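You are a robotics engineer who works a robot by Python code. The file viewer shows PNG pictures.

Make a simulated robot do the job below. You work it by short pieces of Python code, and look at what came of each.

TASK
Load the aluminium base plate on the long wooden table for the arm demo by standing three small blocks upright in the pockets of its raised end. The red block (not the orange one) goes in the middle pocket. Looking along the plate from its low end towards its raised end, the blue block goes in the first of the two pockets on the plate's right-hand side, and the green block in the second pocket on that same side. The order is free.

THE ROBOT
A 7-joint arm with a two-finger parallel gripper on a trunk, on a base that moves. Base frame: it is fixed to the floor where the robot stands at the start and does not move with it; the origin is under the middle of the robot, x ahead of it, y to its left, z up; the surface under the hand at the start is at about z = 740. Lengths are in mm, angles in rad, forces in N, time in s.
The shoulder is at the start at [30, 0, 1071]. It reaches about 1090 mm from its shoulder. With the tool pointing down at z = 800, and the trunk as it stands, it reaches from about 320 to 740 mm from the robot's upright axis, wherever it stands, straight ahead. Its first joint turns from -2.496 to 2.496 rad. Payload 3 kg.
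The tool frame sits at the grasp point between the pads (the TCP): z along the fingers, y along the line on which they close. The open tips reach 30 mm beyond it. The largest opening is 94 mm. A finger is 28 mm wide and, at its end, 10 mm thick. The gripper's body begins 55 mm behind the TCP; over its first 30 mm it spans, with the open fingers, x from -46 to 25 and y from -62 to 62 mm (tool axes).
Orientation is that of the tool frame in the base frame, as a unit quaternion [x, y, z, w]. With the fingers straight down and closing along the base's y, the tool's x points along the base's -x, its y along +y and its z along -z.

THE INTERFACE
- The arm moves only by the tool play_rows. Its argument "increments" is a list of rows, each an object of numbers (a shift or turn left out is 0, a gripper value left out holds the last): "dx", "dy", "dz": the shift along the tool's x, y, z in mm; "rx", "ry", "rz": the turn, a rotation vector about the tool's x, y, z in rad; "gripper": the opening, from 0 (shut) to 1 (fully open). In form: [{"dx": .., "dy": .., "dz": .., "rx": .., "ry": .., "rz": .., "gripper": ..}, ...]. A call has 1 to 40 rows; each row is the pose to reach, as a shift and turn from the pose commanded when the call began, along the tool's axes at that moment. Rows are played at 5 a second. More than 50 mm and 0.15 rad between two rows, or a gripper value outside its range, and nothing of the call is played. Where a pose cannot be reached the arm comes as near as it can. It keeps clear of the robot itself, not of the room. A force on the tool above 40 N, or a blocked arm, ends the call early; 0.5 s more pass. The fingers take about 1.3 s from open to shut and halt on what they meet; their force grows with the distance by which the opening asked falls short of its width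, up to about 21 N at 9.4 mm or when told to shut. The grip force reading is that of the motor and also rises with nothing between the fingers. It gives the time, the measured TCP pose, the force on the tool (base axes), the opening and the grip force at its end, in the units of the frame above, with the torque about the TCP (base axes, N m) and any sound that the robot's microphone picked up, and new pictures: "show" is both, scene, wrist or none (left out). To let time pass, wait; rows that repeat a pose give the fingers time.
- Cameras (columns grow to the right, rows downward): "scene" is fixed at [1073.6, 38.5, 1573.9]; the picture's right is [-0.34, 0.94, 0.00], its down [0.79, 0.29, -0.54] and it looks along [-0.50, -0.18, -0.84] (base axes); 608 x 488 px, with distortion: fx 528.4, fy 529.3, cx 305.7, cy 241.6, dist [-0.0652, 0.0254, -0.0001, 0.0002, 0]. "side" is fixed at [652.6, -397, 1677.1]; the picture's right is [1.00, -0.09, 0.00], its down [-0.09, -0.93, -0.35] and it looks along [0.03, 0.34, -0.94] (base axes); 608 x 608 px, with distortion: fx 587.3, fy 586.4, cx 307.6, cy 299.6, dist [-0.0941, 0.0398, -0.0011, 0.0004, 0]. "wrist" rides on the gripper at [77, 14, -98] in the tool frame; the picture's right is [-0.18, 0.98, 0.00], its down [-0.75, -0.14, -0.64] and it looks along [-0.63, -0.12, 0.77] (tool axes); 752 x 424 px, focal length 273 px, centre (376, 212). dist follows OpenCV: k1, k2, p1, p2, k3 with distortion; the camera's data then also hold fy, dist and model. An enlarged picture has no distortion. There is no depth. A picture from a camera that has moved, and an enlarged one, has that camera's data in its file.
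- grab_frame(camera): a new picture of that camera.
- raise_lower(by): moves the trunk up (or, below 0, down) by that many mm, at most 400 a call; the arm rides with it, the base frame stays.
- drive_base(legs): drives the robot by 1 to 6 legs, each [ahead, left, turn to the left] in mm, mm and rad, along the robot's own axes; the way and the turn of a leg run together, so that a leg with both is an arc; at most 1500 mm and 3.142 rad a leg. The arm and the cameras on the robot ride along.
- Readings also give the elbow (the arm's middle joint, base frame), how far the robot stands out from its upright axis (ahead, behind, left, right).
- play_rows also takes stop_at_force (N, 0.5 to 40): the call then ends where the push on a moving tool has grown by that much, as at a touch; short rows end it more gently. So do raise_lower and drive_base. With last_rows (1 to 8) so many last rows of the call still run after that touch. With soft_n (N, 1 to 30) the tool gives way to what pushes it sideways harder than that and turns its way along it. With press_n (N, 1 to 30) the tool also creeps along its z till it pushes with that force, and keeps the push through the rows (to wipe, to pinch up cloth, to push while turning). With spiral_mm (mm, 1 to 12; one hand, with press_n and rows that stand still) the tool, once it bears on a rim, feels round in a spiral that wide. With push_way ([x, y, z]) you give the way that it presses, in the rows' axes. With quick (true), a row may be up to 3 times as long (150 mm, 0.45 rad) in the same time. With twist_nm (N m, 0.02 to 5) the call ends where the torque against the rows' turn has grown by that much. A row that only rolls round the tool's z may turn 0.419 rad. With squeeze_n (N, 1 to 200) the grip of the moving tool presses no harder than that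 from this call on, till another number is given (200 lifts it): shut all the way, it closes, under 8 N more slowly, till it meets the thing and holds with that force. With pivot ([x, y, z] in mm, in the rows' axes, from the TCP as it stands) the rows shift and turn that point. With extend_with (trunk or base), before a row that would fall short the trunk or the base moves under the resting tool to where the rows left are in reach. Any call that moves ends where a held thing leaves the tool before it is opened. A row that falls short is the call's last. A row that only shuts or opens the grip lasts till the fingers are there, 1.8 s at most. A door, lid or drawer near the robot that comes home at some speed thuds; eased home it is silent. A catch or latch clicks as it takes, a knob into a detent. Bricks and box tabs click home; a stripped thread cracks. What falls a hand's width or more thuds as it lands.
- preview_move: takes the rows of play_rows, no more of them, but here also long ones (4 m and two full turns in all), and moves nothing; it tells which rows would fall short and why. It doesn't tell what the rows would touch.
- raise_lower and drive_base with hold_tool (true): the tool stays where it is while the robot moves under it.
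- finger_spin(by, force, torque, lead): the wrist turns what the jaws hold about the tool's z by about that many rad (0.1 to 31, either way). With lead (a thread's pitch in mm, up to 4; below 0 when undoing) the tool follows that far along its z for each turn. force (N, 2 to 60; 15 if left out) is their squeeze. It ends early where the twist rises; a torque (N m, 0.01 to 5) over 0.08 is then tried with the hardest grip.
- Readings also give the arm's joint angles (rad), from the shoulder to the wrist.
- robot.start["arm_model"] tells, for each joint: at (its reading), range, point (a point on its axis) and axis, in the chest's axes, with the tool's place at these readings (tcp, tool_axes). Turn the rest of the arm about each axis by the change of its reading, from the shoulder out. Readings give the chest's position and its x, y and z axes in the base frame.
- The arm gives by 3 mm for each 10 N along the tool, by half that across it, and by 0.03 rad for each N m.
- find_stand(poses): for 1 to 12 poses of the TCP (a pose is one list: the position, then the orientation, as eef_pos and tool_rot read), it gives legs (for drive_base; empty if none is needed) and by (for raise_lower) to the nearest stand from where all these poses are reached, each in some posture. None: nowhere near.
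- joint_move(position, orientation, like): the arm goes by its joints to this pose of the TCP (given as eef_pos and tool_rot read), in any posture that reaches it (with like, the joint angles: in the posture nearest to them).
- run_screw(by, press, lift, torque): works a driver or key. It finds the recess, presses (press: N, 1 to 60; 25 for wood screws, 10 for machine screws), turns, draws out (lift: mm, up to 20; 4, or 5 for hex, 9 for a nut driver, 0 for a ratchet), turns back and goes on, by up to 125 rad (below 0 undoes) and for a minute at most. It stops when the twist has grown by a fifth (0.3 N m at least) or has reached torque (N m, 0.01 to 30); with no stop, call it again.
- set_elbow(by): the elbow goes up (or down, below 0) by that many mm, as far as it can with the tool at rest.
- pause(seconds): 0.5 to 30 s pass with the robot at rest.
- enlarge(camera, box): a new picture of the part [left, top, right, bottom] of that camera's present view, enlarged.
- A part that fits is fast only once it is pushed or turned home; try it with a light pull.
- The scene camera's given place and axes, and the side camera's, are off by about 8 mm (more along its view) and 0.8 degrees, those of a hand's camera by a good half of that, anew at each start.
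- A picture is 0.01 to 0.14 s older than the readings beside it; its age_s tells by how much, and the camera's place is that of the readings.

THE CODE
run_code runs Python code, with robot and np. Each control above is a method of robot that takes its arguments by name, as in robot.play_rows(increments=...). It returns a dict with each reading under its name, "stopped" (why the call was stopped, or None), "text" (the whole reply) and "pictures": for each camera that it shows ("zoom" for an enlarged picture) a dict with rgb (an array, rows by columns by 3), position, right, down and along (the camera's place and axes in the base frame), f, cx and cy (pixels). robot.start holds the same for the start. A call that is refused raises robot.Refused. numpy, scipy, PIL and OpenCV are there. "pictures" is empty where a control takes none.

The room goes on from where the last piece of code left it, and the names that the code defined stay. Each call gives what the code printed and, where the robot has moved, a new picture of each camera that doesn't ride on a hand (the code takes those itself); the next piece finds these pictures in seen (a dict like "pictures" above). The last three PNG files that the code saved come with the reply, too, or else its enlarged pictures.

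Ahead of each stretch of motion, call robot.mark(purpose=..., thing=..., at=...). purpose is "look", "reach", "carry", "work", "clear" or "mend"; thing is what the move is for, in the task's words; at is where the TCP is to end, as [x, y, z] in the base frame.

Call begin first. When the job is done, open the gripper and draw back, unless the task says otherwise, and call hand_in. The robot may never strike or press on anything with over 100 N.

Request:
begin()

```text
The code runs in /workdir/runs/start0.
t: 0.0
eef_pos: [458.7, -343.8, 1008.2]
tool_rot: [0.0, 1.0, 0.002, -0.001]
force: [-0.5, 0.7, -0.3]
ft_torque: [0.01, -0.01, 0.0]
opening: 94.0
gripper_force: 0.1
joint angles: [0.621, 0.274, 0.059, 0.375, -0.11, 0.272, -0.632]
elbow: [336.1, -254.4, 1417.4]
trunk travel left (down, up): [-163.0, 227.0]
robot x, y, heading: [-2.3, 3.6, 0.001]
stands out: [525.0, 265.0, 235.0, 410.0]
chest position: [3.1, -2.8, 1155.8]
chest axes: [[1.0, 0.0, -0.0021], [0.0, 1.0, 0.0018], [0.0021, -0.0018, 1.0]]
at 0 s; pictures: scene, side
```

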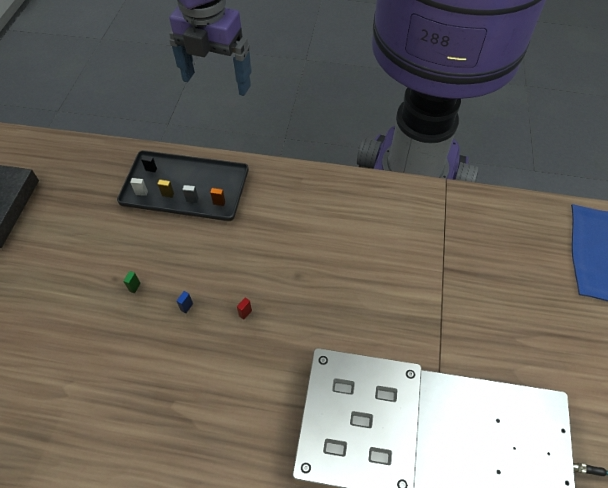

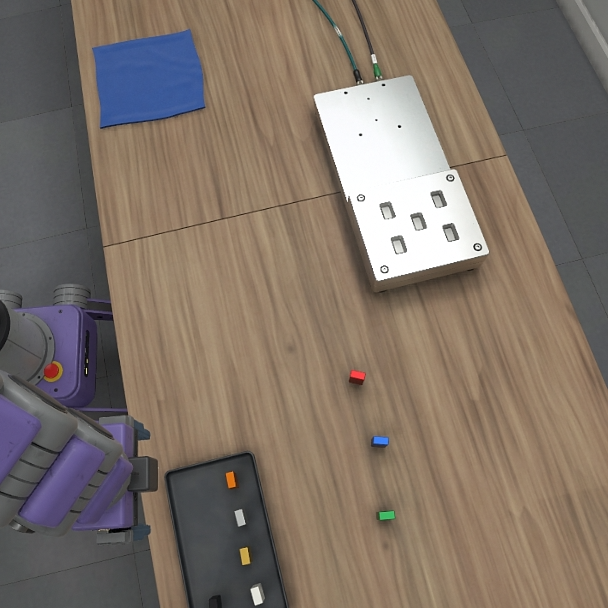

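```python
print(robot.start.keys())
for k,v in robot.start.items():
    if k!='pictures': print(k, v)
for c,p in robot.start['pictures'].items():
    print(c, {k:(v if k!='rgb' else v.shape) for k,v in p.items()})
from PIL import Image
def save(p,name):
    Image.fromarray(np.asarray(p['rgb']).astype(np.uint8)).save(name)
def enl(cam,box,name=None):
    r=robot.enlarge(camera=cam,box=box)
    p=r['pictures']['zoom']
    if name: save(p,name)
    return p
z1=enl('side',[340,160,500,320],'a.png')
z2=enl('scene',[285,338,435,488],'b.png')
w=robot.grab_frame(camera='wrist'); save(w['pictures']['wrist'],'c.png')
for p in (z1,z2,w['pictures']['wrist']): print({k:(v if k!='rgb' else v.shape) for k,v in p.items()})
```

```text
dict_keys(['stopped', 'text', 't', 'eef_pos', 'tool_rot', 'force', 'ft_torque', 'opening', 'gripper_force', 'joint angles', 'elbow', 'trunk travel left (down, up)', 'robot x, y, heading', 'stands out', 'chest position', 'chest axes', 'pictures', 'arm_model'])
stopped None
text t: 0.0
eef_pos: [458.7, -343.8, 1008.2]
tool_rot: [0.0, 1.0, 0.002, -0.001]
force: [-0.5, 0.7, -0.3]
ft_torque: [0.01, -0.01, 0.0]
opening: 94.0
gripper_force: 0.1
joint angles: [0.621, 0.274, 0.059, 0.375, -0.11, 0.272, -0.632]
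elbow: [336.1, -254.4, 1417.4]
trunk travel left (down, up): [-163.0, 227.0]
robot x, y, heading: [-2.3, 3.6, 0.001]
stands out: [525.0, 265.0, 235.0, 410.0]
chest position: [3.1, -2.8, 1155.8]
chest axes: [[1.0, 0.0, -0.0021], [0.0, 1.0, 0.0018], [0.0021, -0.0018, 1.0]]
t 0.0
eef_pos [458.7, -343.8, 1008.2]
tool_rot [0.0, 1.0, 0.002, -0.001]
force [-0.5, 0.7, -0.3]
ft_torque [0.01, -0.01, 0.0]
opening 94.0
gripper_force 0.1
joint angles [0.621, 0.274, 0.059, 0.375, -0.11, 0.272, -0.632]
elbow [336.1, -254.4, 1417.4]
trunk travel left (down, up) [-163.0, 227.0]
robot x, y, heading [-2.3, 3.6, 0.001]
stands out [525.0, 265.0, 235.0, 410.0]
chest position [3.1, -2.8, 1155.8]
chest axes [[1.0, 0.0, -0.0021], [0.0, 1.0, 0.0018], [0.0021, -0.0018, 1.0]]
arm_model {'at': [0.62064, 0.27332, 0.05952, 0.37525, -0.11083, 0.27279, -0.63198], 'range': [[-2.46091, 2.46091], [-0.41888, 0.64577], [-0.62832, 0.62832], [-0.29671, 0.64577], [-2.86234, 2.86234], [-0.68068, 0.68068], [-3.00197, 3.00197]], 'point': [[27.7, 1.9, -84.1], [71.1, -29.0, 125.0], [149.6, -90.1, 218.2], [333.3, -252.2, 264.3], [373.6, -281.7, 218.0], [453.4, -340.1, 52.8], [453.6, -340.3, -7.2]], 'axis': [[0.0021, -0.0018, -1.0], [1.7446, 2.4406, -0.0006], [1.1129, -0.7959, -1.4588], [2.5913, 3.0299, 0.3238], [0.5913, -0.433, -0.6804], [1.7723, 2.4205, -0.0002], [0.0034, -0.0025, -1.0]], 'slides': [False, False, False, False, False, False, False], 'tcp': [454.0, -340.6, -142.2], 'tool_axes': [[-1.0, 0.0, -0.0034], [0.0001, 1.0, -0.0025], [0.0034, -0.0025, -1.0]]}
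scene {'position': array([1073.6,   38.5, 1573.9]), 'right': array([-0.3407,  0.9402,  0.    ]), 'down': array([ 0.7931,  0.2874, -0.537 ]), 'along': array([-0.5048, -0.1829, -0.8436]), 'f': 528.4, 'cx': 305.7, 'cy': 241.6, 'fy': 529.3, 'dist': array([-0.0652,  0.0254, -0.0001,  0.0002,  0.    ]), 'model': 'radial', 'age_s': 0.05, 'rgb': (488, 608, 3)}
wrist {'position': array([ 381.4, -329.5, 1109. ]), 'right': array([1.849e-01, 9.827e-01, 6.000e-04]), 'down': array([ 0.7547, -0.1424,  0.6405]), 'along': array([ 0.6294, -0.1181, -0.768 ]), 'f': 273.4, 'cx': 376.0, 'cy': 212.0, 'age_s': 0.027, 'rgb': (424, 752, 3)}
side {'position': array([ 652.6, -397. , 1677.1]), 'right': array([ 0.9958, -0.091 ,  0.    ]), 'down': array([-0.0854, -0.9344, -0.346 ]), 'along': array([ 0.0315,  0.3445, -0.9382]), 'f': 587.3, 'cx': 307.6, 'cy': 299.6, 'fy': 586.4, 'dist': array([-0.0941,  0.0398, -0.0011,  0.0004,  0.    ]), 'model': 'radial', 'age_s': 0.051, 'rgb': (608, 608, 3)}
{'position': array([ 652.6, -397. , 1677.1]), 'right': array([ 0.9958, -0.091 ,  0.    ]), 'down': array([-0.0854, -0.9344, -0.346 ]), 'along': array([ 0.0315,  0.3445, -0.9382]), 'f': 2194.6, 'cx': -121.1, 'cy': 529.9, 'age_s': 0.051, 'rgb': (608, 608, 3)}
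{'position': array([1073.6,   38.5, 1573.9]), 'right': array([-0.3407,  0.9402,  0.    ]), 'down': array([ 0.7931,  0.2874, -0.537 ]), 'along': array([-0.5048, -0.1829, -0.8436]), 'f': 1671.4, 'cx': 129.2, 'cy': -305.1, 'age_s': 0.05, 'rgb': (486, 608, 3)}
{'position': array([ 381.4, -329.5, 1109. ]), 'right': array([1.849e-01, 9.827e-01, 6.000e-04]), 'down': array([ 0.7547, -0.1424,  0.6405]), 'along': array([ 0.6294, -0.1181, -0.768 ]), 'f': 273.4, 'cx': 376.0, 'cy': 212.0, 'age_s': 0.027, 'rgb': (424, 752, 3)}
at 0 s; pictures: a.png, b.png, c.png
```

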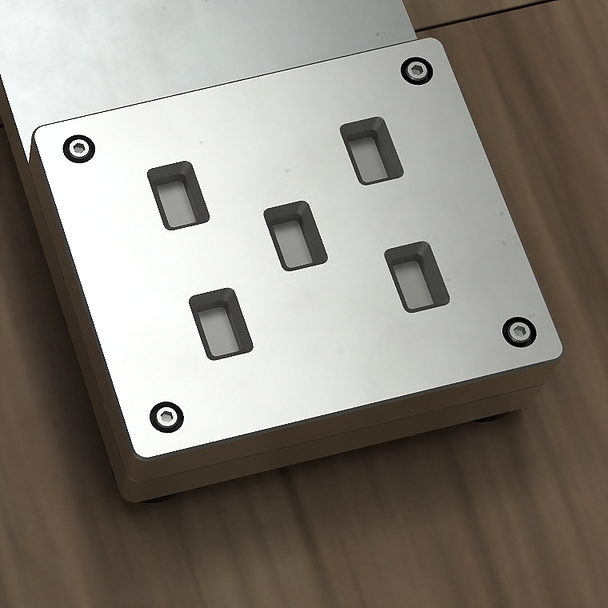

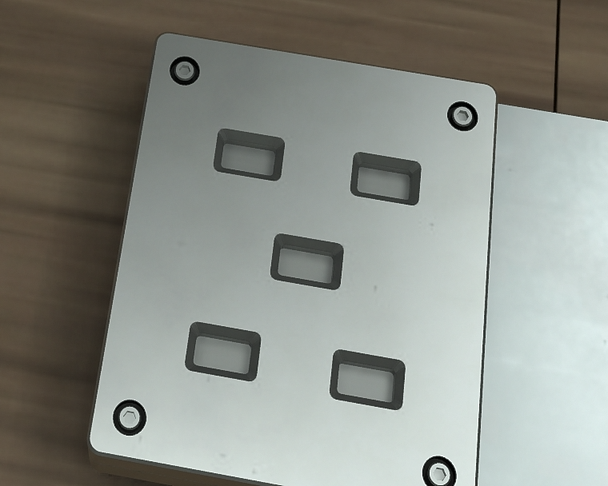

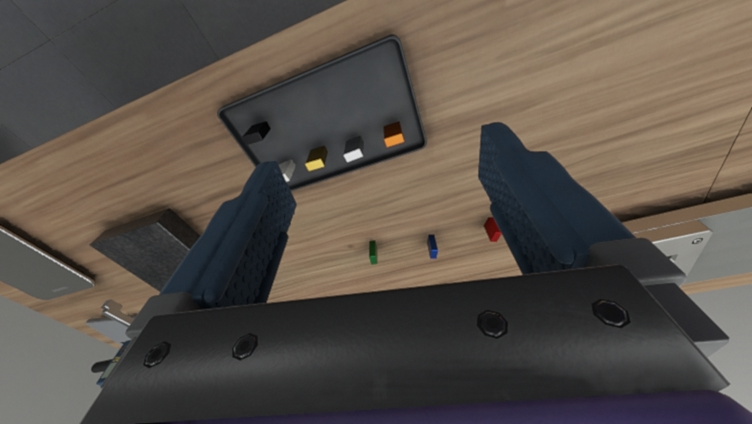

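```python
Z={}
for n,(u,v) in dict(red=(357,377),blue=(380,441),green=(386,516)).items():
    Z['side',n]=enl('side',[u-25,v-25,u+25,v+25])
for n,(u,v) in dict(red=(244,308),blue=(185,301),green=(132,282)).items():
    Z['scene',n]=enl('scene',[u-25,v-25,u+25,v+25])
for c,f in (('side','a.png'),('scene','b.png')):
    im=np.hstack([Z[c,n]['rgb'] for n in ('red','blue','green')])
    print(im.shape)
    Image.fromarray(im).save(f)
```

```text
(608, 1824, 3)
(486, 1824, 3)
at 0 s; pictures: a.png, b.png
```

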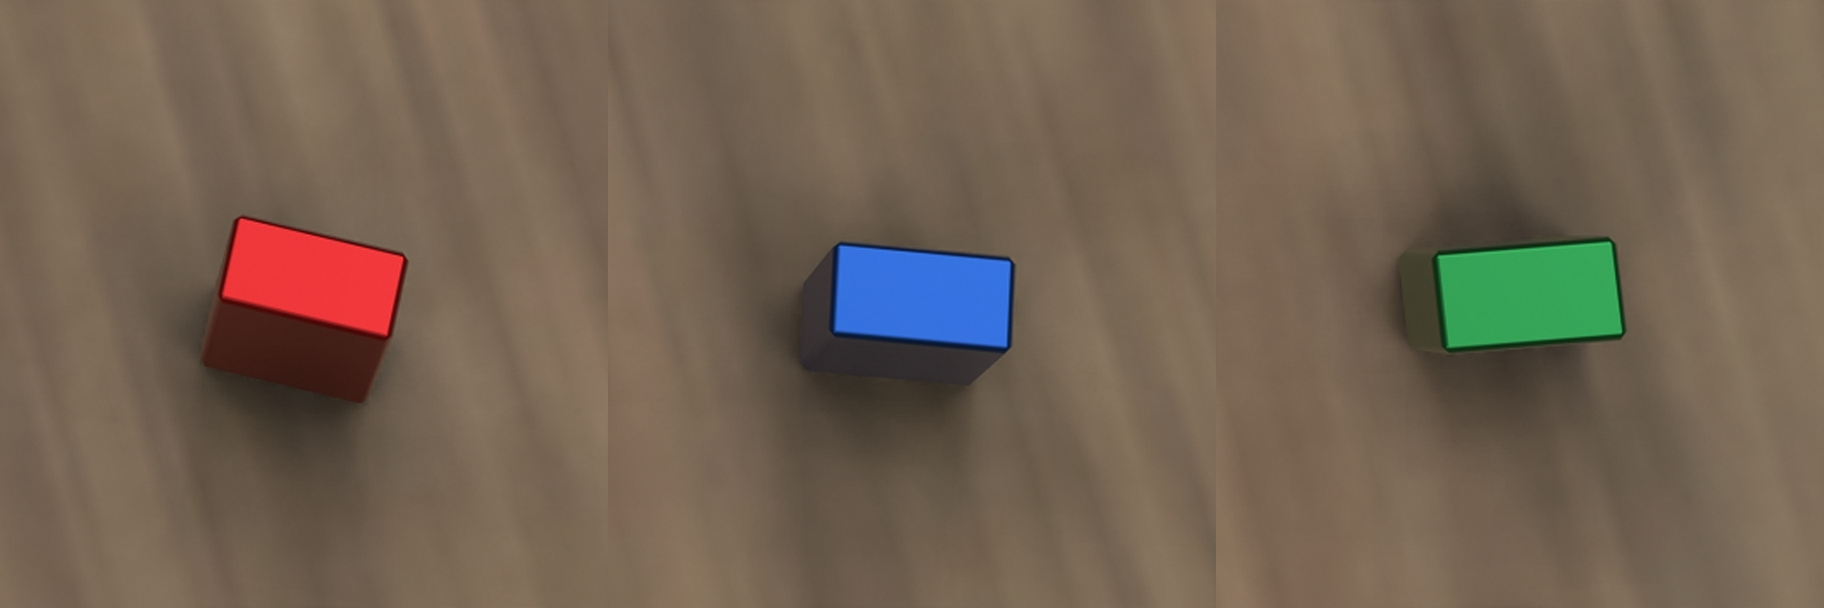

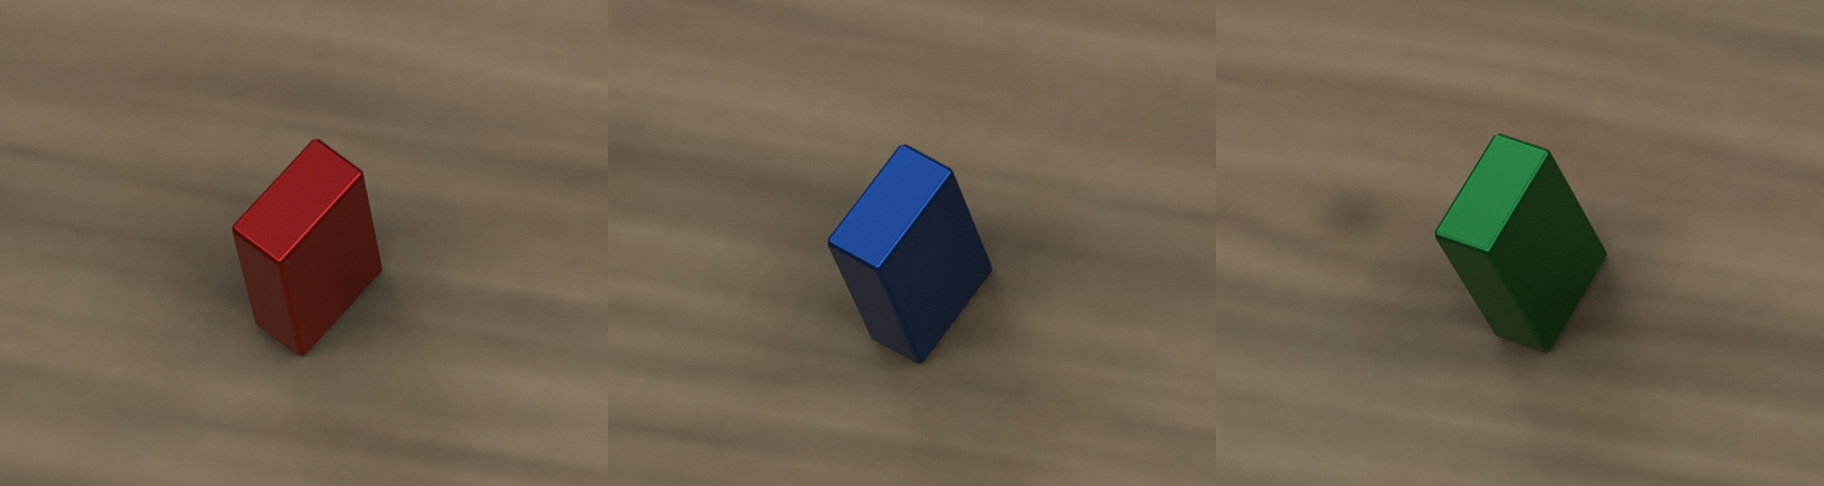

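```python
import cv2
from scipy.spatial.transform import Rotation as Rot
np.set_printoptions(precision=2,suppress=True,linewidth=160)
def axes(p): return np.stack([p['right'],p['down'],p['along']],1).astype(float)
def nrm(p,uv):
    u,v=uv
    if 'dist' in p and p['dist'] is not None:
        K=np.array([[p['f'],0,p['cx']],[0,p.get('fy',p['f']),p['cy']],[0,0,1.]])
        x,y=cv2.undistortPoints(np.array([[[u,v]]],float),K,np.array(p['dist'],float))[0,0]
    else: x,y=(u-p['cx'])/p['f'],(v-p['cy'])/p['f']
    return np.array([x,y,1.])
def ray(p,uv):
    d=axes(p)@nrm(p,uv); return np.array(p['position'],float),d/np.linalg.norm(d)
def onz(p,uv,z):
    o,d=ray(p,uv); return o+d*(z-o[2])/d[2]
def tri(rs):
    A=np.zeros((3,3));b=np.zeros(3)
    for o,d in rs:
        M=np.eye(3)-np.outer(d,d);A+=M;b+=M@o
    X=np.linalg.solve(A,b)
    return X,[np.linalg.norm(np.cross(X-o,d)) for o,d in rs]
def proj(p,X):
    c=(np.atleast_2d(X)-p['position'])@axes(p)
    if 'dist' in p:
        K=np.array([[p['f'],0,p['cx']],[0,p.get('fy',p['f']),p['cy']],[0,0,1.]])
        return cv2.projectPoints(c,np.zeros(3),np.zeros(3),K,np.array(p['dist'],float))[0][:,0]
    return np.stack([c[:,0]/c[:,2]*p['f']+p['cx'],c[:,1]/c[:,2]*p['f']+p['cy']],1)
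# top corners: order (-x,+y),(+x,+y),(+x,-y),(-x,-y)
cs={'red':[(238,215),(408,256),(389,340),(219,298)],'blue':[(835-608,241),(1015-608,258),(1010-608,352),(829-608,335)],'green':[(1433-1216,252),(1614-1216,237),(1626-1216,337),(1445-1216,353)]}
cc={'red':[(363,173),(280,263),(232,229),(316,138)],'blue':[(953-608,170),(879-608,268),(827-608,241),(903-608,143)],'green':[(1550-1216,151),(1489-1216,252),(1434-1216,235),(1497-1216,133)]}
for n in cs:
    P=[]
    for a,b in zip(cs[n],cc[n]):
        X,e=tri([ray(Z['side',n],a),ray(Z['scene',n],b)]);P.append(X);print(n,X,np.round(e,1))
    P=np.array(P);print(P.mean(0),[np.linalg.norm(P[i]-P[i-1]).round(1) for i in range(4)])
# screws
for a,b in [((79,148),(462,116)),((417,70),(439,473)),((519,332),(129,417)),((166,416),(184,70))]:
    X,e=tri([ray(z1,a),ray(z2,b)]);print('screw',X,np.round(e,1))
for a,b in [((178,195),(385,179)),((371,150),(367,379)),((295,236),(307,262)),((221,323),(249,155)),((417,277),(223,351))]:
    X,e=tri([ray(z1,a),ray(z2,b)]);print('pocket',X,np.round(e,1))
z3=enl('side',[369,171,469,271],'a.png')
z4=enl('scene',[305,372,417,472],'b.png')
```

```text
red [ 738.91 -185.85  771.46] [3.6 3.6]
red [ 759.95 -192.91  771.54] [4.1 4.1]
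red [ 756.31 -203.57  770.33] [4. 4.]
red [ 735.2  -196.43  770.77] [3.6 3.6]
[ 747.59 -194.69  771.03] [np.float64(11.2), np.float64(22.2), np.float64(11.3), np.float64(22.3)]
blue [ 760.53 -291.01  767.17] [4.2 4.2]
blue [ 782.67 -294.83  767.62] [4.9 4.9]
blue [ 780.59 -306.31  766.32] [4.8 4.8]
blue [ 758.3  -302.4   765.82] [4.3 4.3]
[ 770.52 -298.64  766.73] [np.float64(11.7), np.float64(22.5), np.float64(11.7), np.float64(22.6)]
green [ 754.58 -402.56  761.99] [4.4 4.4]
green [ 777.15 -402.51  762.56] [4.9 4.9]
green [ 777.07 -414.34  761.35] [5. 5.]
green [ 754.38 -414.34  761.02] [4.7 4.7]
[ 765.8  -408.44  761.73] [np.float64(11.8), np.float64(22.6), np.float64(11.9), np.float64(22.7)]
screw [785.94  96.15 813.24] [2.7 2.7]
screw [940.27 120.86 819.23] [5.4 5.4]
screw [963.15  -7.9  810.64] [6.5 6.5]
screw [807.41 -33.73 806.84] [3.7 3.7]
pocket [826.62  69.74 811.98] [3.5 3.5]
pocket [914.04  83.74 815.4 ] [5. 5.]
pocket [874.73  46.04 811.09] [4.6 4.6]
pocket [836.72   7.48 808.84] [4.1 4.1]
pocket [923.99  21.8  811.37] [5.8 5.8]
at 0 s; pictures: a.png, b.png
```

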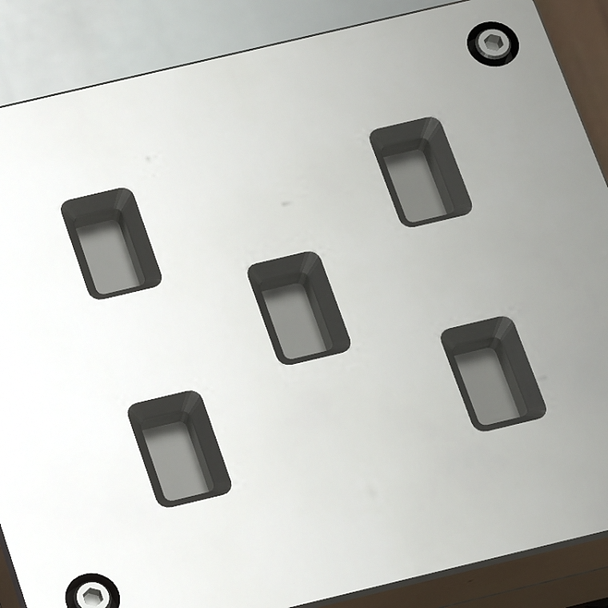

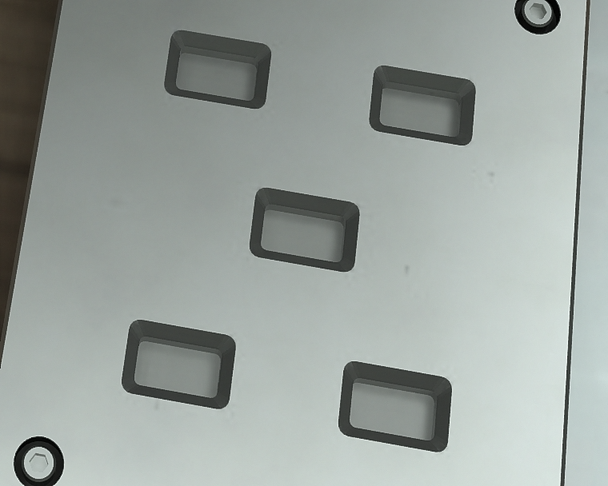

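```python
g1=enl('side',[70,400,220,550],'a.png')
g2=enl('scene',[150,0,280,104],'b.png')
g3=enl('side',[0,250,200,450],'c.png')
S=robot.start['pictures']
for uv in [(73,0),(103,246),(130,420),(162,607)]: print('edge side',onz(S['side'],uv,740))
for uv in [(0,123),(360,169),(446,179),(607,200)]: print('edge scene',onz(S['scene'],uv,740))
print(proj(S['side'],[[458.7,-343.8-47,978],[458.7,-343.8+47,978]]),proj(S['scene'],[[458.7,-343.8-47,978],[458.7,-343.8+47,978]]))
print(proj(g1,[[458.7,-343.8-47,978],[458.7,-343.8+47,978]]),proj(g2,[[458.7,-343.8-47,978],[458.7,-343.8+47,978]]))
print(proj(S['wrist'],[[458.7,-343.8-47,978],[458.7,-343.8+47,978]]))
```

```text
edge side [236.91 689.05 740.  ]
edge side [330.24  81.65 740.  ]
edge side [ 382.3  -231.99  740.  ]
edge side [ 428.32 -511.56  740.  ]
edge scene [ 512.42 -893.37  740.  ]
edge scene [370.73 -97.56 740.  ]
edge scene [335.67  74.73 740.  ]
edge scene [275.34 393.29 740.  ]
[[136.91 521.87]
 [136.45 438.82]] [[191.76  70.44]
 [242.23  82.82]]
[[273.68 487.31]
 [277.2  155.39]] [[200.54 330.32]
 [432.04 388.87]]
[[295.6  182.58]
 [463.15 155.17]]
at 0 s; pictures: a.png, b.png, c.png
```

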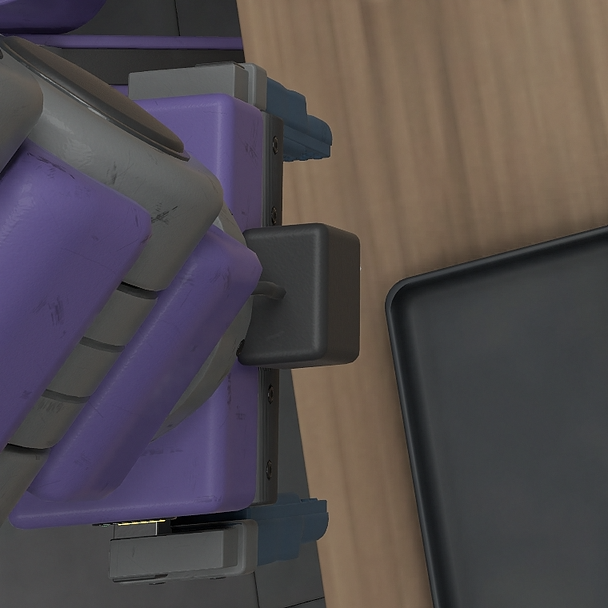

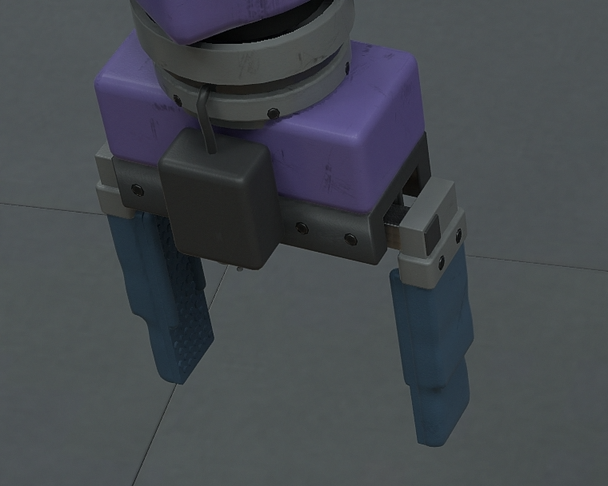

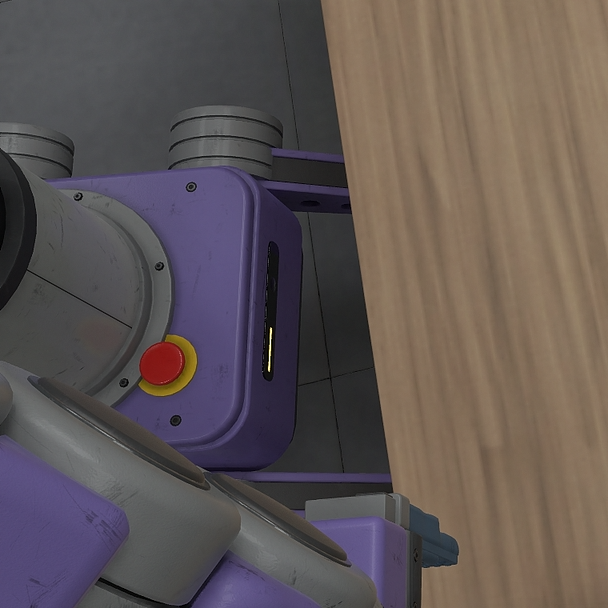

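```python
w1=enl('wrist',[355,200,515,290],'a.png')
w2=enl('wrist',[230,95,420,202],'b.png')
w3=enl('wrist',[620,195,750,268],'c.png')
print(w1['rgb'].shape,w1['f'])
```

```text
(424, 752, 3) 1284.8
at 0 s; pictures: a.png, b.png, c.png
```

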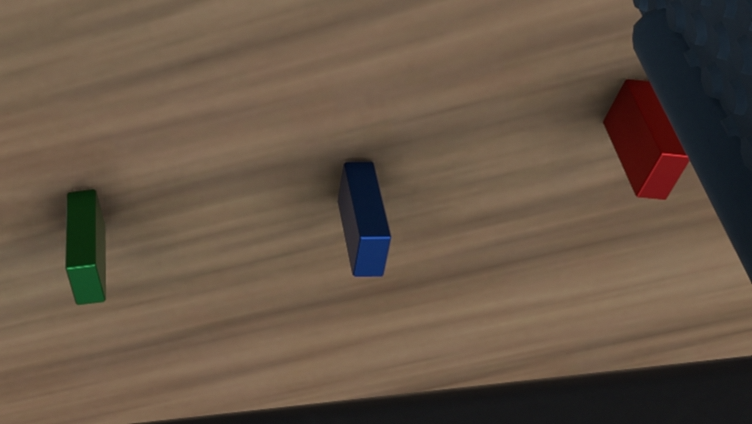

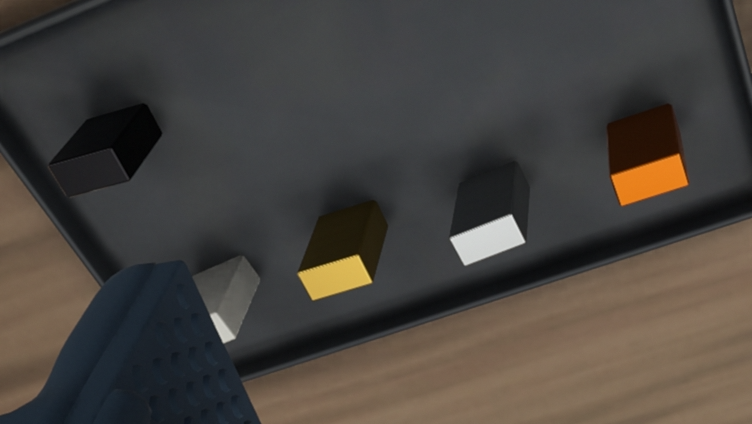

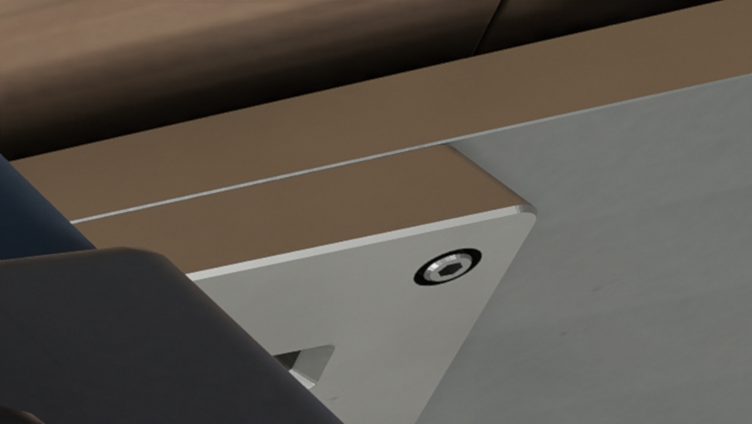

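```python
t1=enl('side',[170,460,316,606],'a.png')
t2=enl('scene',[115,130,245,234],'b.png')
t3=enl('scene',[330,0,580,200],'c.png')
```

```text
at 0 s; pictures: a.png, b.png, c.png
```

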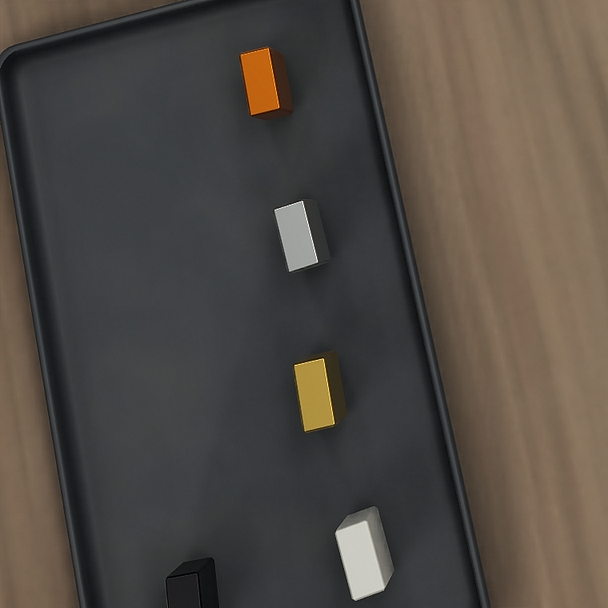

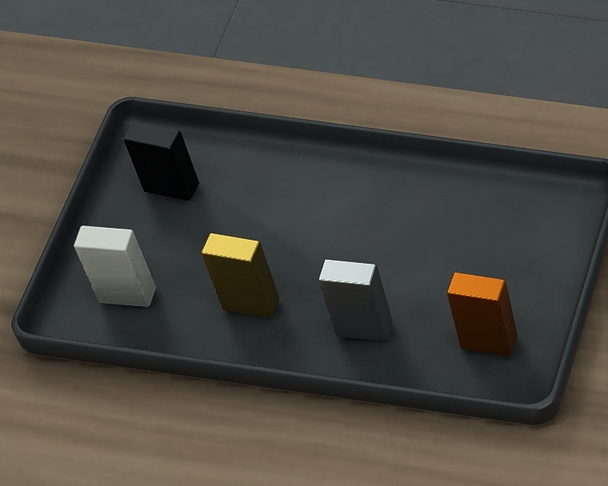

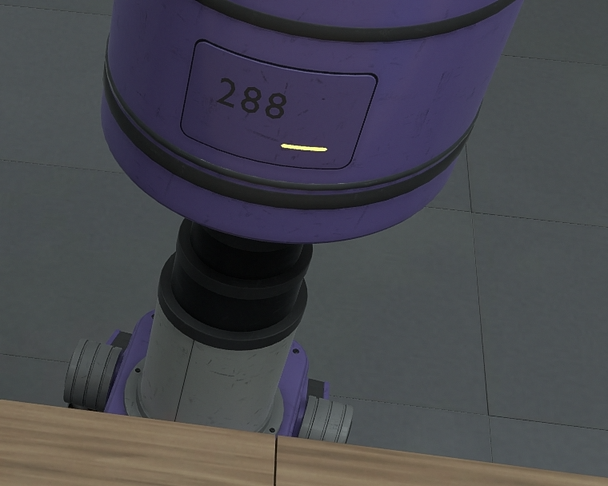

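```python
from scipy.optimize import least_squares
def corr(p,c):
    A=axes(p); U,_,Vt=np.linalg.svd(A); A=U@Vt
    q=dict(p); q['position']=np.array(p['position'],float)+A@c[3:6]
    B=A@Rot.from_rotvec(c[:3]).as_matrix()
    q['right'],q['down'],q['along']=B.T
    return q
SG=[(-1,1),(1,1),(1,-1),(-1,-1)]
def Rz(a): return Rot.from_rotvec([0,0,a]).as_matrix()
def corner(b,dim,zt,i,top):
    return np.array([b[0],b[1],zt])+Rz(b[2])@np.array([SG[i][0]*dim[0]/2,SG[i][1]*dim[1]/2,dim[2]*top])
OBS=[] # cam, pic, key, uv, sigma
for n in cs:
    for i in range(4):
        OBS.append(('side',Z['side',n],('blk',n,i,1),cs[n][i],2.5))
        OBS.append(('scene',Z['scene',n],('blk',n,i,1),cc[n][i],2.))
cw={'green':[(96,265),(105,301),(77,304),(66,268)],'blue':[(390,237),(383,276),(353,276),(359,237)],'red':[(689,155),(666,199),(636,197),(662,153)]}
for n in cw:
    for i in range(4): OBS.append(('wrist',w1,('blk',n,i,1),cw[n][i],1.2))
for cam,pic,n,i,uv in [('side',Z['side','red'],'red',3,(202,364)),('side',Z['side','red'],'red',2,(364,403)),('scene',Z['scene','red'],'red',2,(256,323)),('scene',Z['scene','red'],'red',1,(302,357)),('scene',Z['scene','red'],'red',0,(383,270)),
  ('scene',Z['scene','blue'],'blue',2,(872-608,339)),('scene',Z['scene','blue'],'blue',1,(921-608,365)),('scene',Z['scene','blue'],'blue',0,(993-608,269)),
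  ('scene',Z['scene','green'],'green',2,(1496-1216,336)),('scene',Z['scene','green'],'green',1,(1548-1216,353)),('scene',Z['scene','green'],'green',0,(1608-1216,255)),
  ('wrist',w1,'red',3,(627,80)),('wrist',w1,'red',2,(603,122)),('wrist',w1,'blue',3,(344,162)),('wrist',w1,'blue',0,(373,162)),('wrist',w1,'green',3,(68,192)),('wrist',w1,'green',0,(96,190))]:
    OBS.append((cam,pic,('blk',n,i,0),uv,2.5))
for nm,a,b,c in [('or',[(241,53),(270,48),(280,109),(250,115)],[(454,273),(505,278),(501,299),(448,293)],[(610,176),(680,153),(689,185),(621,206)]),
 ('gr',[(275,207),(304,201),(318,264),(289,271)],[(325,260),(375,263),(371,284),(320,281)],[(450,237),(512,214),(525,242),(465,266)]),
 ('ye',[(294,363),(325,358),(335,426),(304,431)],[(210,234),(259,238),(252,259),(202,253)],[(298,272),(359,255),(372,282),(312,300)])]:
    for cam,pic,q in (('side',t1,a),('scene',t2,b),('wrist',w2,c)): OBS.append((cam,pic,('tray',nm),np.mean(q,0),1.))
for i,(a,b) in enumerate([((79,148),(462,116)),((417,70.5),(439,473)),((519,332),(129,417)),((166,416.5),(184,70.5))]):
    OBS.append(('side',z1,('screw',i),a,1.));OBS.append(('scene',z2,('screw',i),b,1.))
OBS.append(('wrist',w3,('screw',0),(447.5,267),2.))
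# pocket outlines
def pocket_outline(p,seed,thr=None,rad=90):
    g=cv2.GaussianBlur(p['rgb'].astype(np.float32).mean(2),(0,0),0.7)
    x0,y0=int(max(seed[0]-rad,0)),int(max(seed[1]-rad,0)); sub=g[y0:int(seed[1]+rad),x0:int(seed[0]+rad)]
    k=4; big=cv2.resize(sub,None,fx=k,fy=k,interpolation=cv2.INTER_CUBIC)
    t=thr or (np.percentile(sub,6)+np.percentile(sub,65))/2
    cn,_=cv2.findContours((big<t).astype(np.uint8),cv2.RETR_EXTERNAL,cv2.CHAIN_APPROX_NONE)
    cn=[c for c in cn if cv2.pointPolygonTest(cv2.convexHull(c),((seed[0]-x0)*k,(seed[1]-y0)*k),False)>0]
    c=max(cn,key=lambda c:cv2.contourArea(cv2.convexHull(c)))
    return (cv2.convexHull(c)[:,0]+.5)/k-.5+[x0,y0]
def pocket_fit(p,seed,z,**kw):
    h=pocket_outline(p,seed,**kw); W=np.array([onz(p,q,z) for q in h])
    (cx,cy),(a,b),ang=cv2.minAreaRect(W[:,:2].astype(np.float32))
    return np.array([cx,cy,z]),(round(a,1),round(b,1),round(ang,1))
seeds={'side':(z3,[(111,243),(420,172),(493,373),(179,448),(299,308)]),'scene':(z4,[(423,105),(395,406),(179,364),(218,69),(304,229)])}
for cam,(pic,ss) in seeds.items():
    for i,s in enumerate(ss):
        X,d=pocket_fit(pic,s,811); print(cam,i,X,d)
        OBS.append((cam,pic,('pock',i),proj(pic,X)[0],1.))
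PAR=dict(scene=np.zeros(6),side=np.zeros(6),wrist=np.zeros(6),red=[747,-195,-.32],blue=[770,-299,-.17],green=[766,-408,0.],dim=[22.5,11.5,35.],zt=[740.],
  plate=[875,46,.16,811.],sc=[78,65.],pk=[44,31.5],ztray=[775.],**{'or':[560,-340.],'gr':[570,-395.],'ye':[570,-450.]})
def point(P,key):
    if key[0]=='blk': return corner(P[key[1]],P['dim'],P['zt'][0],key[2],key[3])
    if key[0]=='tray': return np.array([*P[key[1]],P['ztray'][0]])
    if key[0] in('screw','pock'):
        pl=P['plate']; o=P['sc'] if key[0]=='screw' else P['pk']; s=SG[key[1]] if key[1]<4 else (0,0)
        return np.array([pl[0],pl[1],pl[3]])+Rz(pl[2])@np.array([s[0]*o[0],s[1]*o[1],0])
    if key[0]=='fix': return np.array(key[1],float)
    if key[0]=='tool': return key[2]+key[3]@(np.array(P[key[1]])*key[4])
EXTRA=[]
def solve(PAR,verbose=True):
    ks=list(PAR); ns=[len(PAR[k]) for k in ks]
    def un(x): return dict(zip(ks,np.split(x,np.cumsum(ns)[:-1])))
    def res(x):
        P=un(x); r=[]; cache={}
        for cam,pic,key,uv,s in OBS:
            if id(pic) not in cache:
                q=corr(pic,P[cam])
                if 'pose' in pic: q=corr(q,P[pic['pose']])
                cache[id(pic)]=q
            r+=list((proj(cache[id(pic)],point(P,key))[0]-uv)/s)
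        for cam,k in (('scene',1),('side',1),('wrist',.55)):
            r+=list(P[cam]/(k*np.array([.009,.009,.009,5,5,8])))
        for k in ks:
            if k.startswith('pose'): r+=list(P[k]/np.array([.002,.002,.002,.5,.5,.5]))
        r.append((P['zt'][0]-740)/5)
        for f in EXTRA: r+=list(f(P))
        return np.array(r)
    s=least_squares(res,np.concatenate([np.array(PAR[k],float) for k in ks]),x_scale='jac')
    P=un(s.x); sd=un(np.sqrt(np.diag(np.linalg.pinv(s.jac.T@s.jac,rcond=1e-18))))
    if verbose:
        print('rms',np.sqrt(np.mean(s.fun**2)))
        for k in ks: print(k,np.array2string(P[k],precision=4),np.array2string(sd[k],precision=3))
        for i,o in enumerate(OBS):
            if np.abs(s.fun[2*i:2*i+2]).max()>2.5: print('out',o[0],o[2][:4] if o[2][0]!='tool' else o[2][:2],s.fun[2*i:2*i+2])
    return P
P=solve(PAR)
print(proj(corr(g2,P['scene']),[[458.7+a,-343.8+b,978] for b in(-47,47) for a in (-14,14)]))
print(proj(corr(g1,P['side']),[[458.7+a,-343.8+b,978] for b in(-47,47) for a in (-14,14)]))
print(proj(corr(S['wrist'],P['wrist']),[[458.7+a,-343.8+b,978] for b in(-47,47) for a in (-14,14)]))
```

```text
side 0 [828.88  67.27 811.  ] (21.4, 32.4, 9.2)
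side 1 [918.5   81.87 811.  ] (21.4, 32.5, 9.2)
side 2 [927.73  17.74 811.  ] (21.4, 32.5, 9.1)
side 3 [838.66   3.   811.  ] (21.4, 32.4, 9.1)
side 4 [877.77  42.59 811.  ] (21.4, 32.5, 9.1)
scene 0 [823.34  72.39 811.  ] (20.6, 31.4, 10.2)
scene 1 [909.63  87.8  811.  ] (20.6, 31.4, 10.2)
scene 2 [919.81  25.92 811.  ] (20.6, 31.4, 10.3)
scene 3 [834.06  10.34 811.  ] (20.7, 31.5, 10.2)
scene 4 [871.06  49.23 811.  ] (20.6, 31.4, 10.2)
rms 0.9343564413722212
scene [  0.0049   0.0059   0.0102  -2.7804  -7.7323 -14.0515] [0.003 0.003 0.003 3.324 3.411 5.512]
side [-0.0053 -0.0118 -0.0025 -1.7067 -7.6943  6.8681] [0.003 0.003 0.004 3.447 2.955 4.59 ]
wrist [ 0.0043  0.0023  0.0003 -1.132  -1.078   8.3105] [0.003 0.003 0.003 2.383 2.402 2.979]
red [ 736.9987 -194.4569   -0.3235] [3.111 2.486 0.008]
blue [ 760.2824 -297.3449   -0.174 ] [3.163 2.463 0.009]
green [ 756.0254 -404.7392   -0.0076] [3.19  2.616 0.009]
dim [22.1624 11.2261 39.3718] [0.182 0.133 0.414]
zt [741.5991] [3.371]
plate [864.3295  47.551    0.1637 806.7765] [3.643 3.267 0.004 3.166]
sc [79.4701 67.3251] [0.536 0.463]
pk [44.9575 32.2697] [0.309 0.235]
ztray [786.0189] [3.248]
or [ 534.0794 -335.6022] [2.834 2.402]
gr [ 544.9793 -389.9711] [2.861 2.495]
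ye [ 548.9123 -442.8572] [2.899 2.633]
out scene ('screw', 0) [2.61 2.77]
out scene ('screw', 1) [1.73 3.45]
out scene ('screw', 3) [2.73 1.93]
out scene ('pock', 1) [-1.   -3.29]
[[210.62 356.52]
 [177.94 403.68]
 [437.88 411.83]
 [408.26 460.79]]
[[251.58 509.26]
 [349.43 500.41]
 [257.78 174.26]
 [351.03 166.09]]
[[282.23 161.58]
 [301.67 204.16]
 [470.83 128.71]
 [469.07 178.39]]
at 0 s; pictures: none, as the robot has not moved
```

```python
R0=np.diag([-1.,1,-1])
def Rt(yaw): return Rz(yaw)@R0
def Q(yaw): return list(Rot.from_matrix(Rt(yaw)).as_quat())
PK={'blue':0,'green':3,'red':4}
py=P['plate'][2]-np.pi/2
poses=[]
for n in PK:
    b=P[n]; k=point(P,('pock',PK[n])); print(n,k)
    poses+= [[b[0],b[1],790]+Q(b[2]),[b[0],b[1],890]+Q(b[2]),[k[0],k[1],845]+Q(py),[k[0],k[1],920]+Q(py)]
poses=[[float(x) for x in p] for p in poses]
print(robot.find_stand(poses=poses)['text'])
o,d=ray(corr(t3,P['scene']),(285,243))
for x in (100,130,150,170): print(o+d*(x-o[0])/d[0])
for uv in [(103,110),(468,150),(160,295),(307,305)]:
    o,d=ray(corr(t3,P['scene']),uv); print(o+d*(0-o[0])/d[0])
AM=robot.start['arm_model']
def fk(q):
    R=np.eye(3);t=np.zeros(3);pts=[]
    for qi,q0,p,a in zip(q,AM['at'],AM['point'],AM['axis']):
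        p=np.array(p);pts.append(R@p+t);Ri=Rot.from_rotvec(np.array(a)*(qi-q0)).as_matrix()
        t=t+R@(p-Ri@p);R=R@Ri
    return R@np.array(AM['tcp'])+t,R@np.array(AM['tool_axes']).T,np.array(pts)
lo,hi=np.array(AM['range']).T
def ik(X,R,base,q0=AM['at'],cz=1155.8):
    B=Rz(base[2]);Xc=B.T@(np.array(X)-[base[0]+5,base[1]-5,cz]);Rc=B.T@R
    def f(q):
        x,r,_=fk(q);return np.r_[x-Xc,300*Rot.from_matrix(r@Rc.T).as_rotvec(),q[2]*3]
    s=least_squares(f,q0,bounds=(lo,hi));return s.x,np.linalg.norm(s.fun[:6]).round(1)
for base in [(170,-100,0),(190,-120,0)]:
    print(base)
    for p in poses: print(np.array(p[:3]),*ik(p[:3],Rot.from_quat(p[3:]).as_matrix(),base))
```

```text
blue [814.71  72.06 806.78]
green [825.23   8.39 806.78]
red [864.33  47.55 806.78]
legs: [[150.0, 0.0, 0.0], [0.0, 0.0, 0.262]]
by: 0.0
[100.    41.65 763.9 ]
[130.    41.49 789.3 ]
[150.    41.38 806.23]
[170.    41.27 823.17]
[   0.   -168.56  790.91]
[  0.   178.48 831.83]
[  0.   -76.09 566.94]
[  0.    84.17 603.25]
(170, -100, 0)
[ 760.28 -297.34  790.  ] [ 0.33  0.51  0.    0.16  0.    0.33 -0.15] 0.0
[ 760.28 -297.34  890.  ] [ 0.33  0.4   0.    0.26  0.    0.3  -0.16] 0.0
[814.71  72.06 845.  ] [-0.3   0.53  0.01  0.04  0.    0.46  1.69] 0.3
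[814.71  72.06 920.  ] [-0.28  0.42 -0.    0.18  0.    0.39  1.69] 0.0
[ 756.03 -404.74  790.  ] [ 0.48  0.56  0.01  0.04  0.    0.43 -0.49] 15.6
[ 756.03 -404.74  890.  ] [ 0.49  0.44  0.    0.17  0.    0.38 -0.49] 0.0
[825.23   8.39 845.  ] [-0.18  0.5  -0.    0.09  0.    0.42  1.59] 0.0
[825.23   8.39 920.  ] [-0.18  0.41 -0.    0.19  0.    0.38  1.59] 0.0
[ 737.   -194.46  790.  ] [ 0.16  0.46 -0.    0.26  0.    0.24  0.16] 0.0
[ 737.   -194.46  890.  ] [ 0.16  0.37 -0.    0.34  0.    0.23  0.16] 0.0
[864.33  47.55 845.  ] [-0.25  0.53  0.01  0.04  0.    0.45  1.63] 33.8
[864.33  47.55 920.  ] [-0.24  0.49  0.01  0.04 -0.    0.5   1.63] 13.8
(190, -120, 0)
[ 760.28 -297.34  790.  ] [ 0.31  0.48 -0.    0.22  0.    0.28 -0.13] 0.0
[ 760.28 -297.34  890.  ] [ 0.31  0.38 -0.    0.3   0.    0.26 -0.13] 0.0
[814.71  72.06 845.  ] [-0.32  0.48 -0.    0.14  0.    0.38  1.73] 0.0
[814.71  72.06 920.  ] [-0.32  0.4  -0.    0.21  0.    0.36  1.73] 0.0
[ 756.03 -404.74  790.  ] [ 0.48  0.53  0.    0.11  0.    0.37 -0.47] 0.0
[ 756.03 -404.74  890.  ] [ 0.48  0.41  0.    0.24  0.    0.32 -0.47] 0.0
[825.23   8.39 845.  ] [-0.22  0.47 -0.    0.16  0.    0.36  1.63] 0.0
[825.23   8.39 920.  ] [-0.22  0.39 -0.    0.23  0.    0.35  1.63] 0.0
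[ 737.   -194.46  790.  ] [ 0.13  0.45 -0.    0.3   0.    0.2   0.19] 0.0
[ 737.   -194.46  890.  ] [ 0.13  0.36 -0.    0.37  0.    0.2   0.19] 0.0
[864.33  47.55 845.  ] [-0.28  0.53  0.01  0.04  0.    0.45  1.67] 22.1
[864.33  47.55 920.  ] [-0.28  0.49  0.01  0.04  0.    0.5   1.67] 1.8
at 0 s; pictures: scene, side
```

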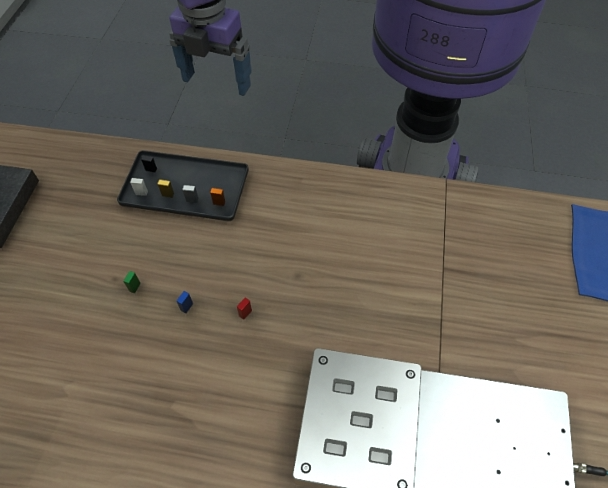

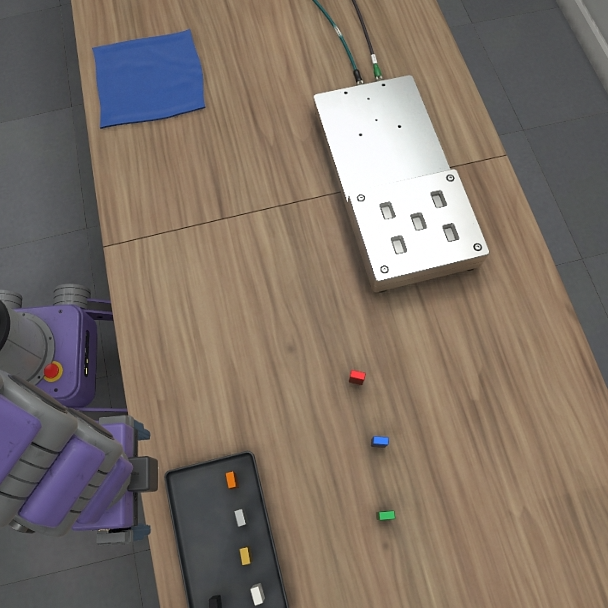

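```python
for base in [(130,-80),(145,-80),(160,-80),(130,-40),(150,-40),(130,-110),(110,-80)]:
    pp=[[p[0]-base[0],p[1]-base[1]]+p[2:] for p in poses]
    print(base,robot.find_stand(poses=pp)['text'].replace('\n',' '))
CMD=[np.array(robot.start['eef_pos'],float),Rot.from_quat(robot.start['tool_rot']).as_matrix()]
def row(X,R,g=None,ref=None):
    x0,r0=ref or CMD
    d=r0.T@(np.array(X)-x0); v=Rot.from_matrix(r0.T@R).as_rotvec()
    o=dict(zip(('dx','dy','dz','rx','ry','rz'),map(float,np.r_[d,v])))
    if g is not None:o['gripper']=float(g)
    return o
base=np.array([160,-80,0])
rows=[row(np.array(p[:3])-base,Rot.from_quat(p[3:]).as_matrix()) for p in [poses[i] for i in (9,8,9,11,10,11,5,4)]]
print(robot.preview_move(increments=rows)['text'])
```

```text
(130, -80) legs: [] by: 0.0
(145, -80) legs: [] by: 0.0
(160, -80) legs: [] by: 0.0
(130, -40) legs: [] by: 0.0
(150, -40) legs: [] by: 0.0
(130, -110) legs: [] by: 0.0
(110, -80) legs: [[75.0, 0.0, 0.0]] by: 0.0
every row is in reach
at 0 s; pictures: scene, side
```

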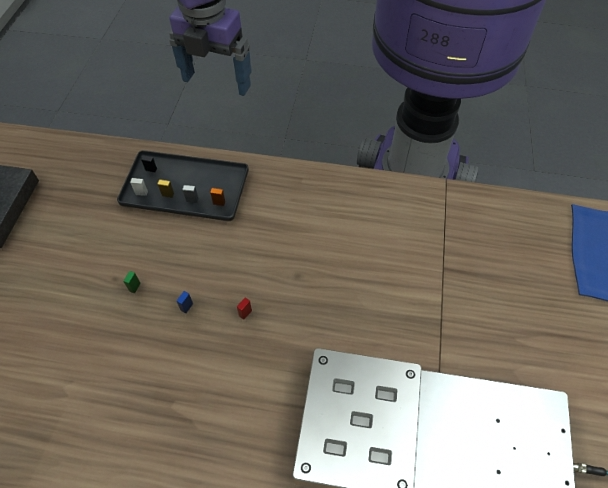

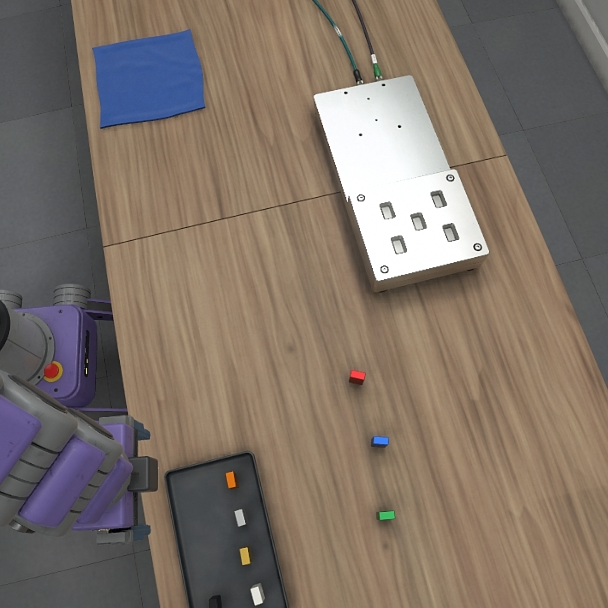

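```python
ok=True
for base in (np.array([160,0,0]),np.array([148,8,0])):
    rows=[row(np.array(p[:3])-base,Rot.from_quat(p[3:]).as_matrix()) for p in [poses[i] for i in (9,8,9,11,10,11,5,4)]]
    t=robot.preview_move(increments=rows)['text'];print(t); ok&=t.startswith('every row')
if ok:
    robot.mark(purpose='reach',thing='red block',at=[619,-344,1008])
    r=robot.drive_base(legs=[[160,0,0]]);print(r['text'])
    wa=robot.grab_frame(camera='wrist')['pictures']['wrist'];save(wa,'a.png')
```

```text
every row is in reach
every row is in reach
t: 4.5
eef_pos: [536.7, -345.5, 1010.2]
tool_rot: [-0.001, 1.0, 0.002, -0.001]
force: [-0.2, 1.0, 0.2]
ft_torque: [0.02, 0.0, 0.05]
opening: 94.0
gripper_force: 0.1
joint angles: [0.621, 0.274, 0.059, 0.375, -0.112, 0.274, -0.634]
elbow: [414.0, -253.8, 1416.4]
trunk travel left (down, up): [-163.0, 227.0]
robot x, y, heading: [75.4, 1.6, 0.004]
stands out: [525.0, 266.0, 235.0, 410.0]
chest position: [81.8, -2.9, 1156.1]
chest axes: [[1.0, 0.0015, -0.0021], [-0.0015, 1.0, 0.0018], [0.0021, -0.0018, 1.0]]
stops so far: 1
stopped in leg 1: the robot was blocked (the scanner: something stands in the base's way); the commanded pose is now the measured one
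at 4 s; pictures: scene, side, a.png
```

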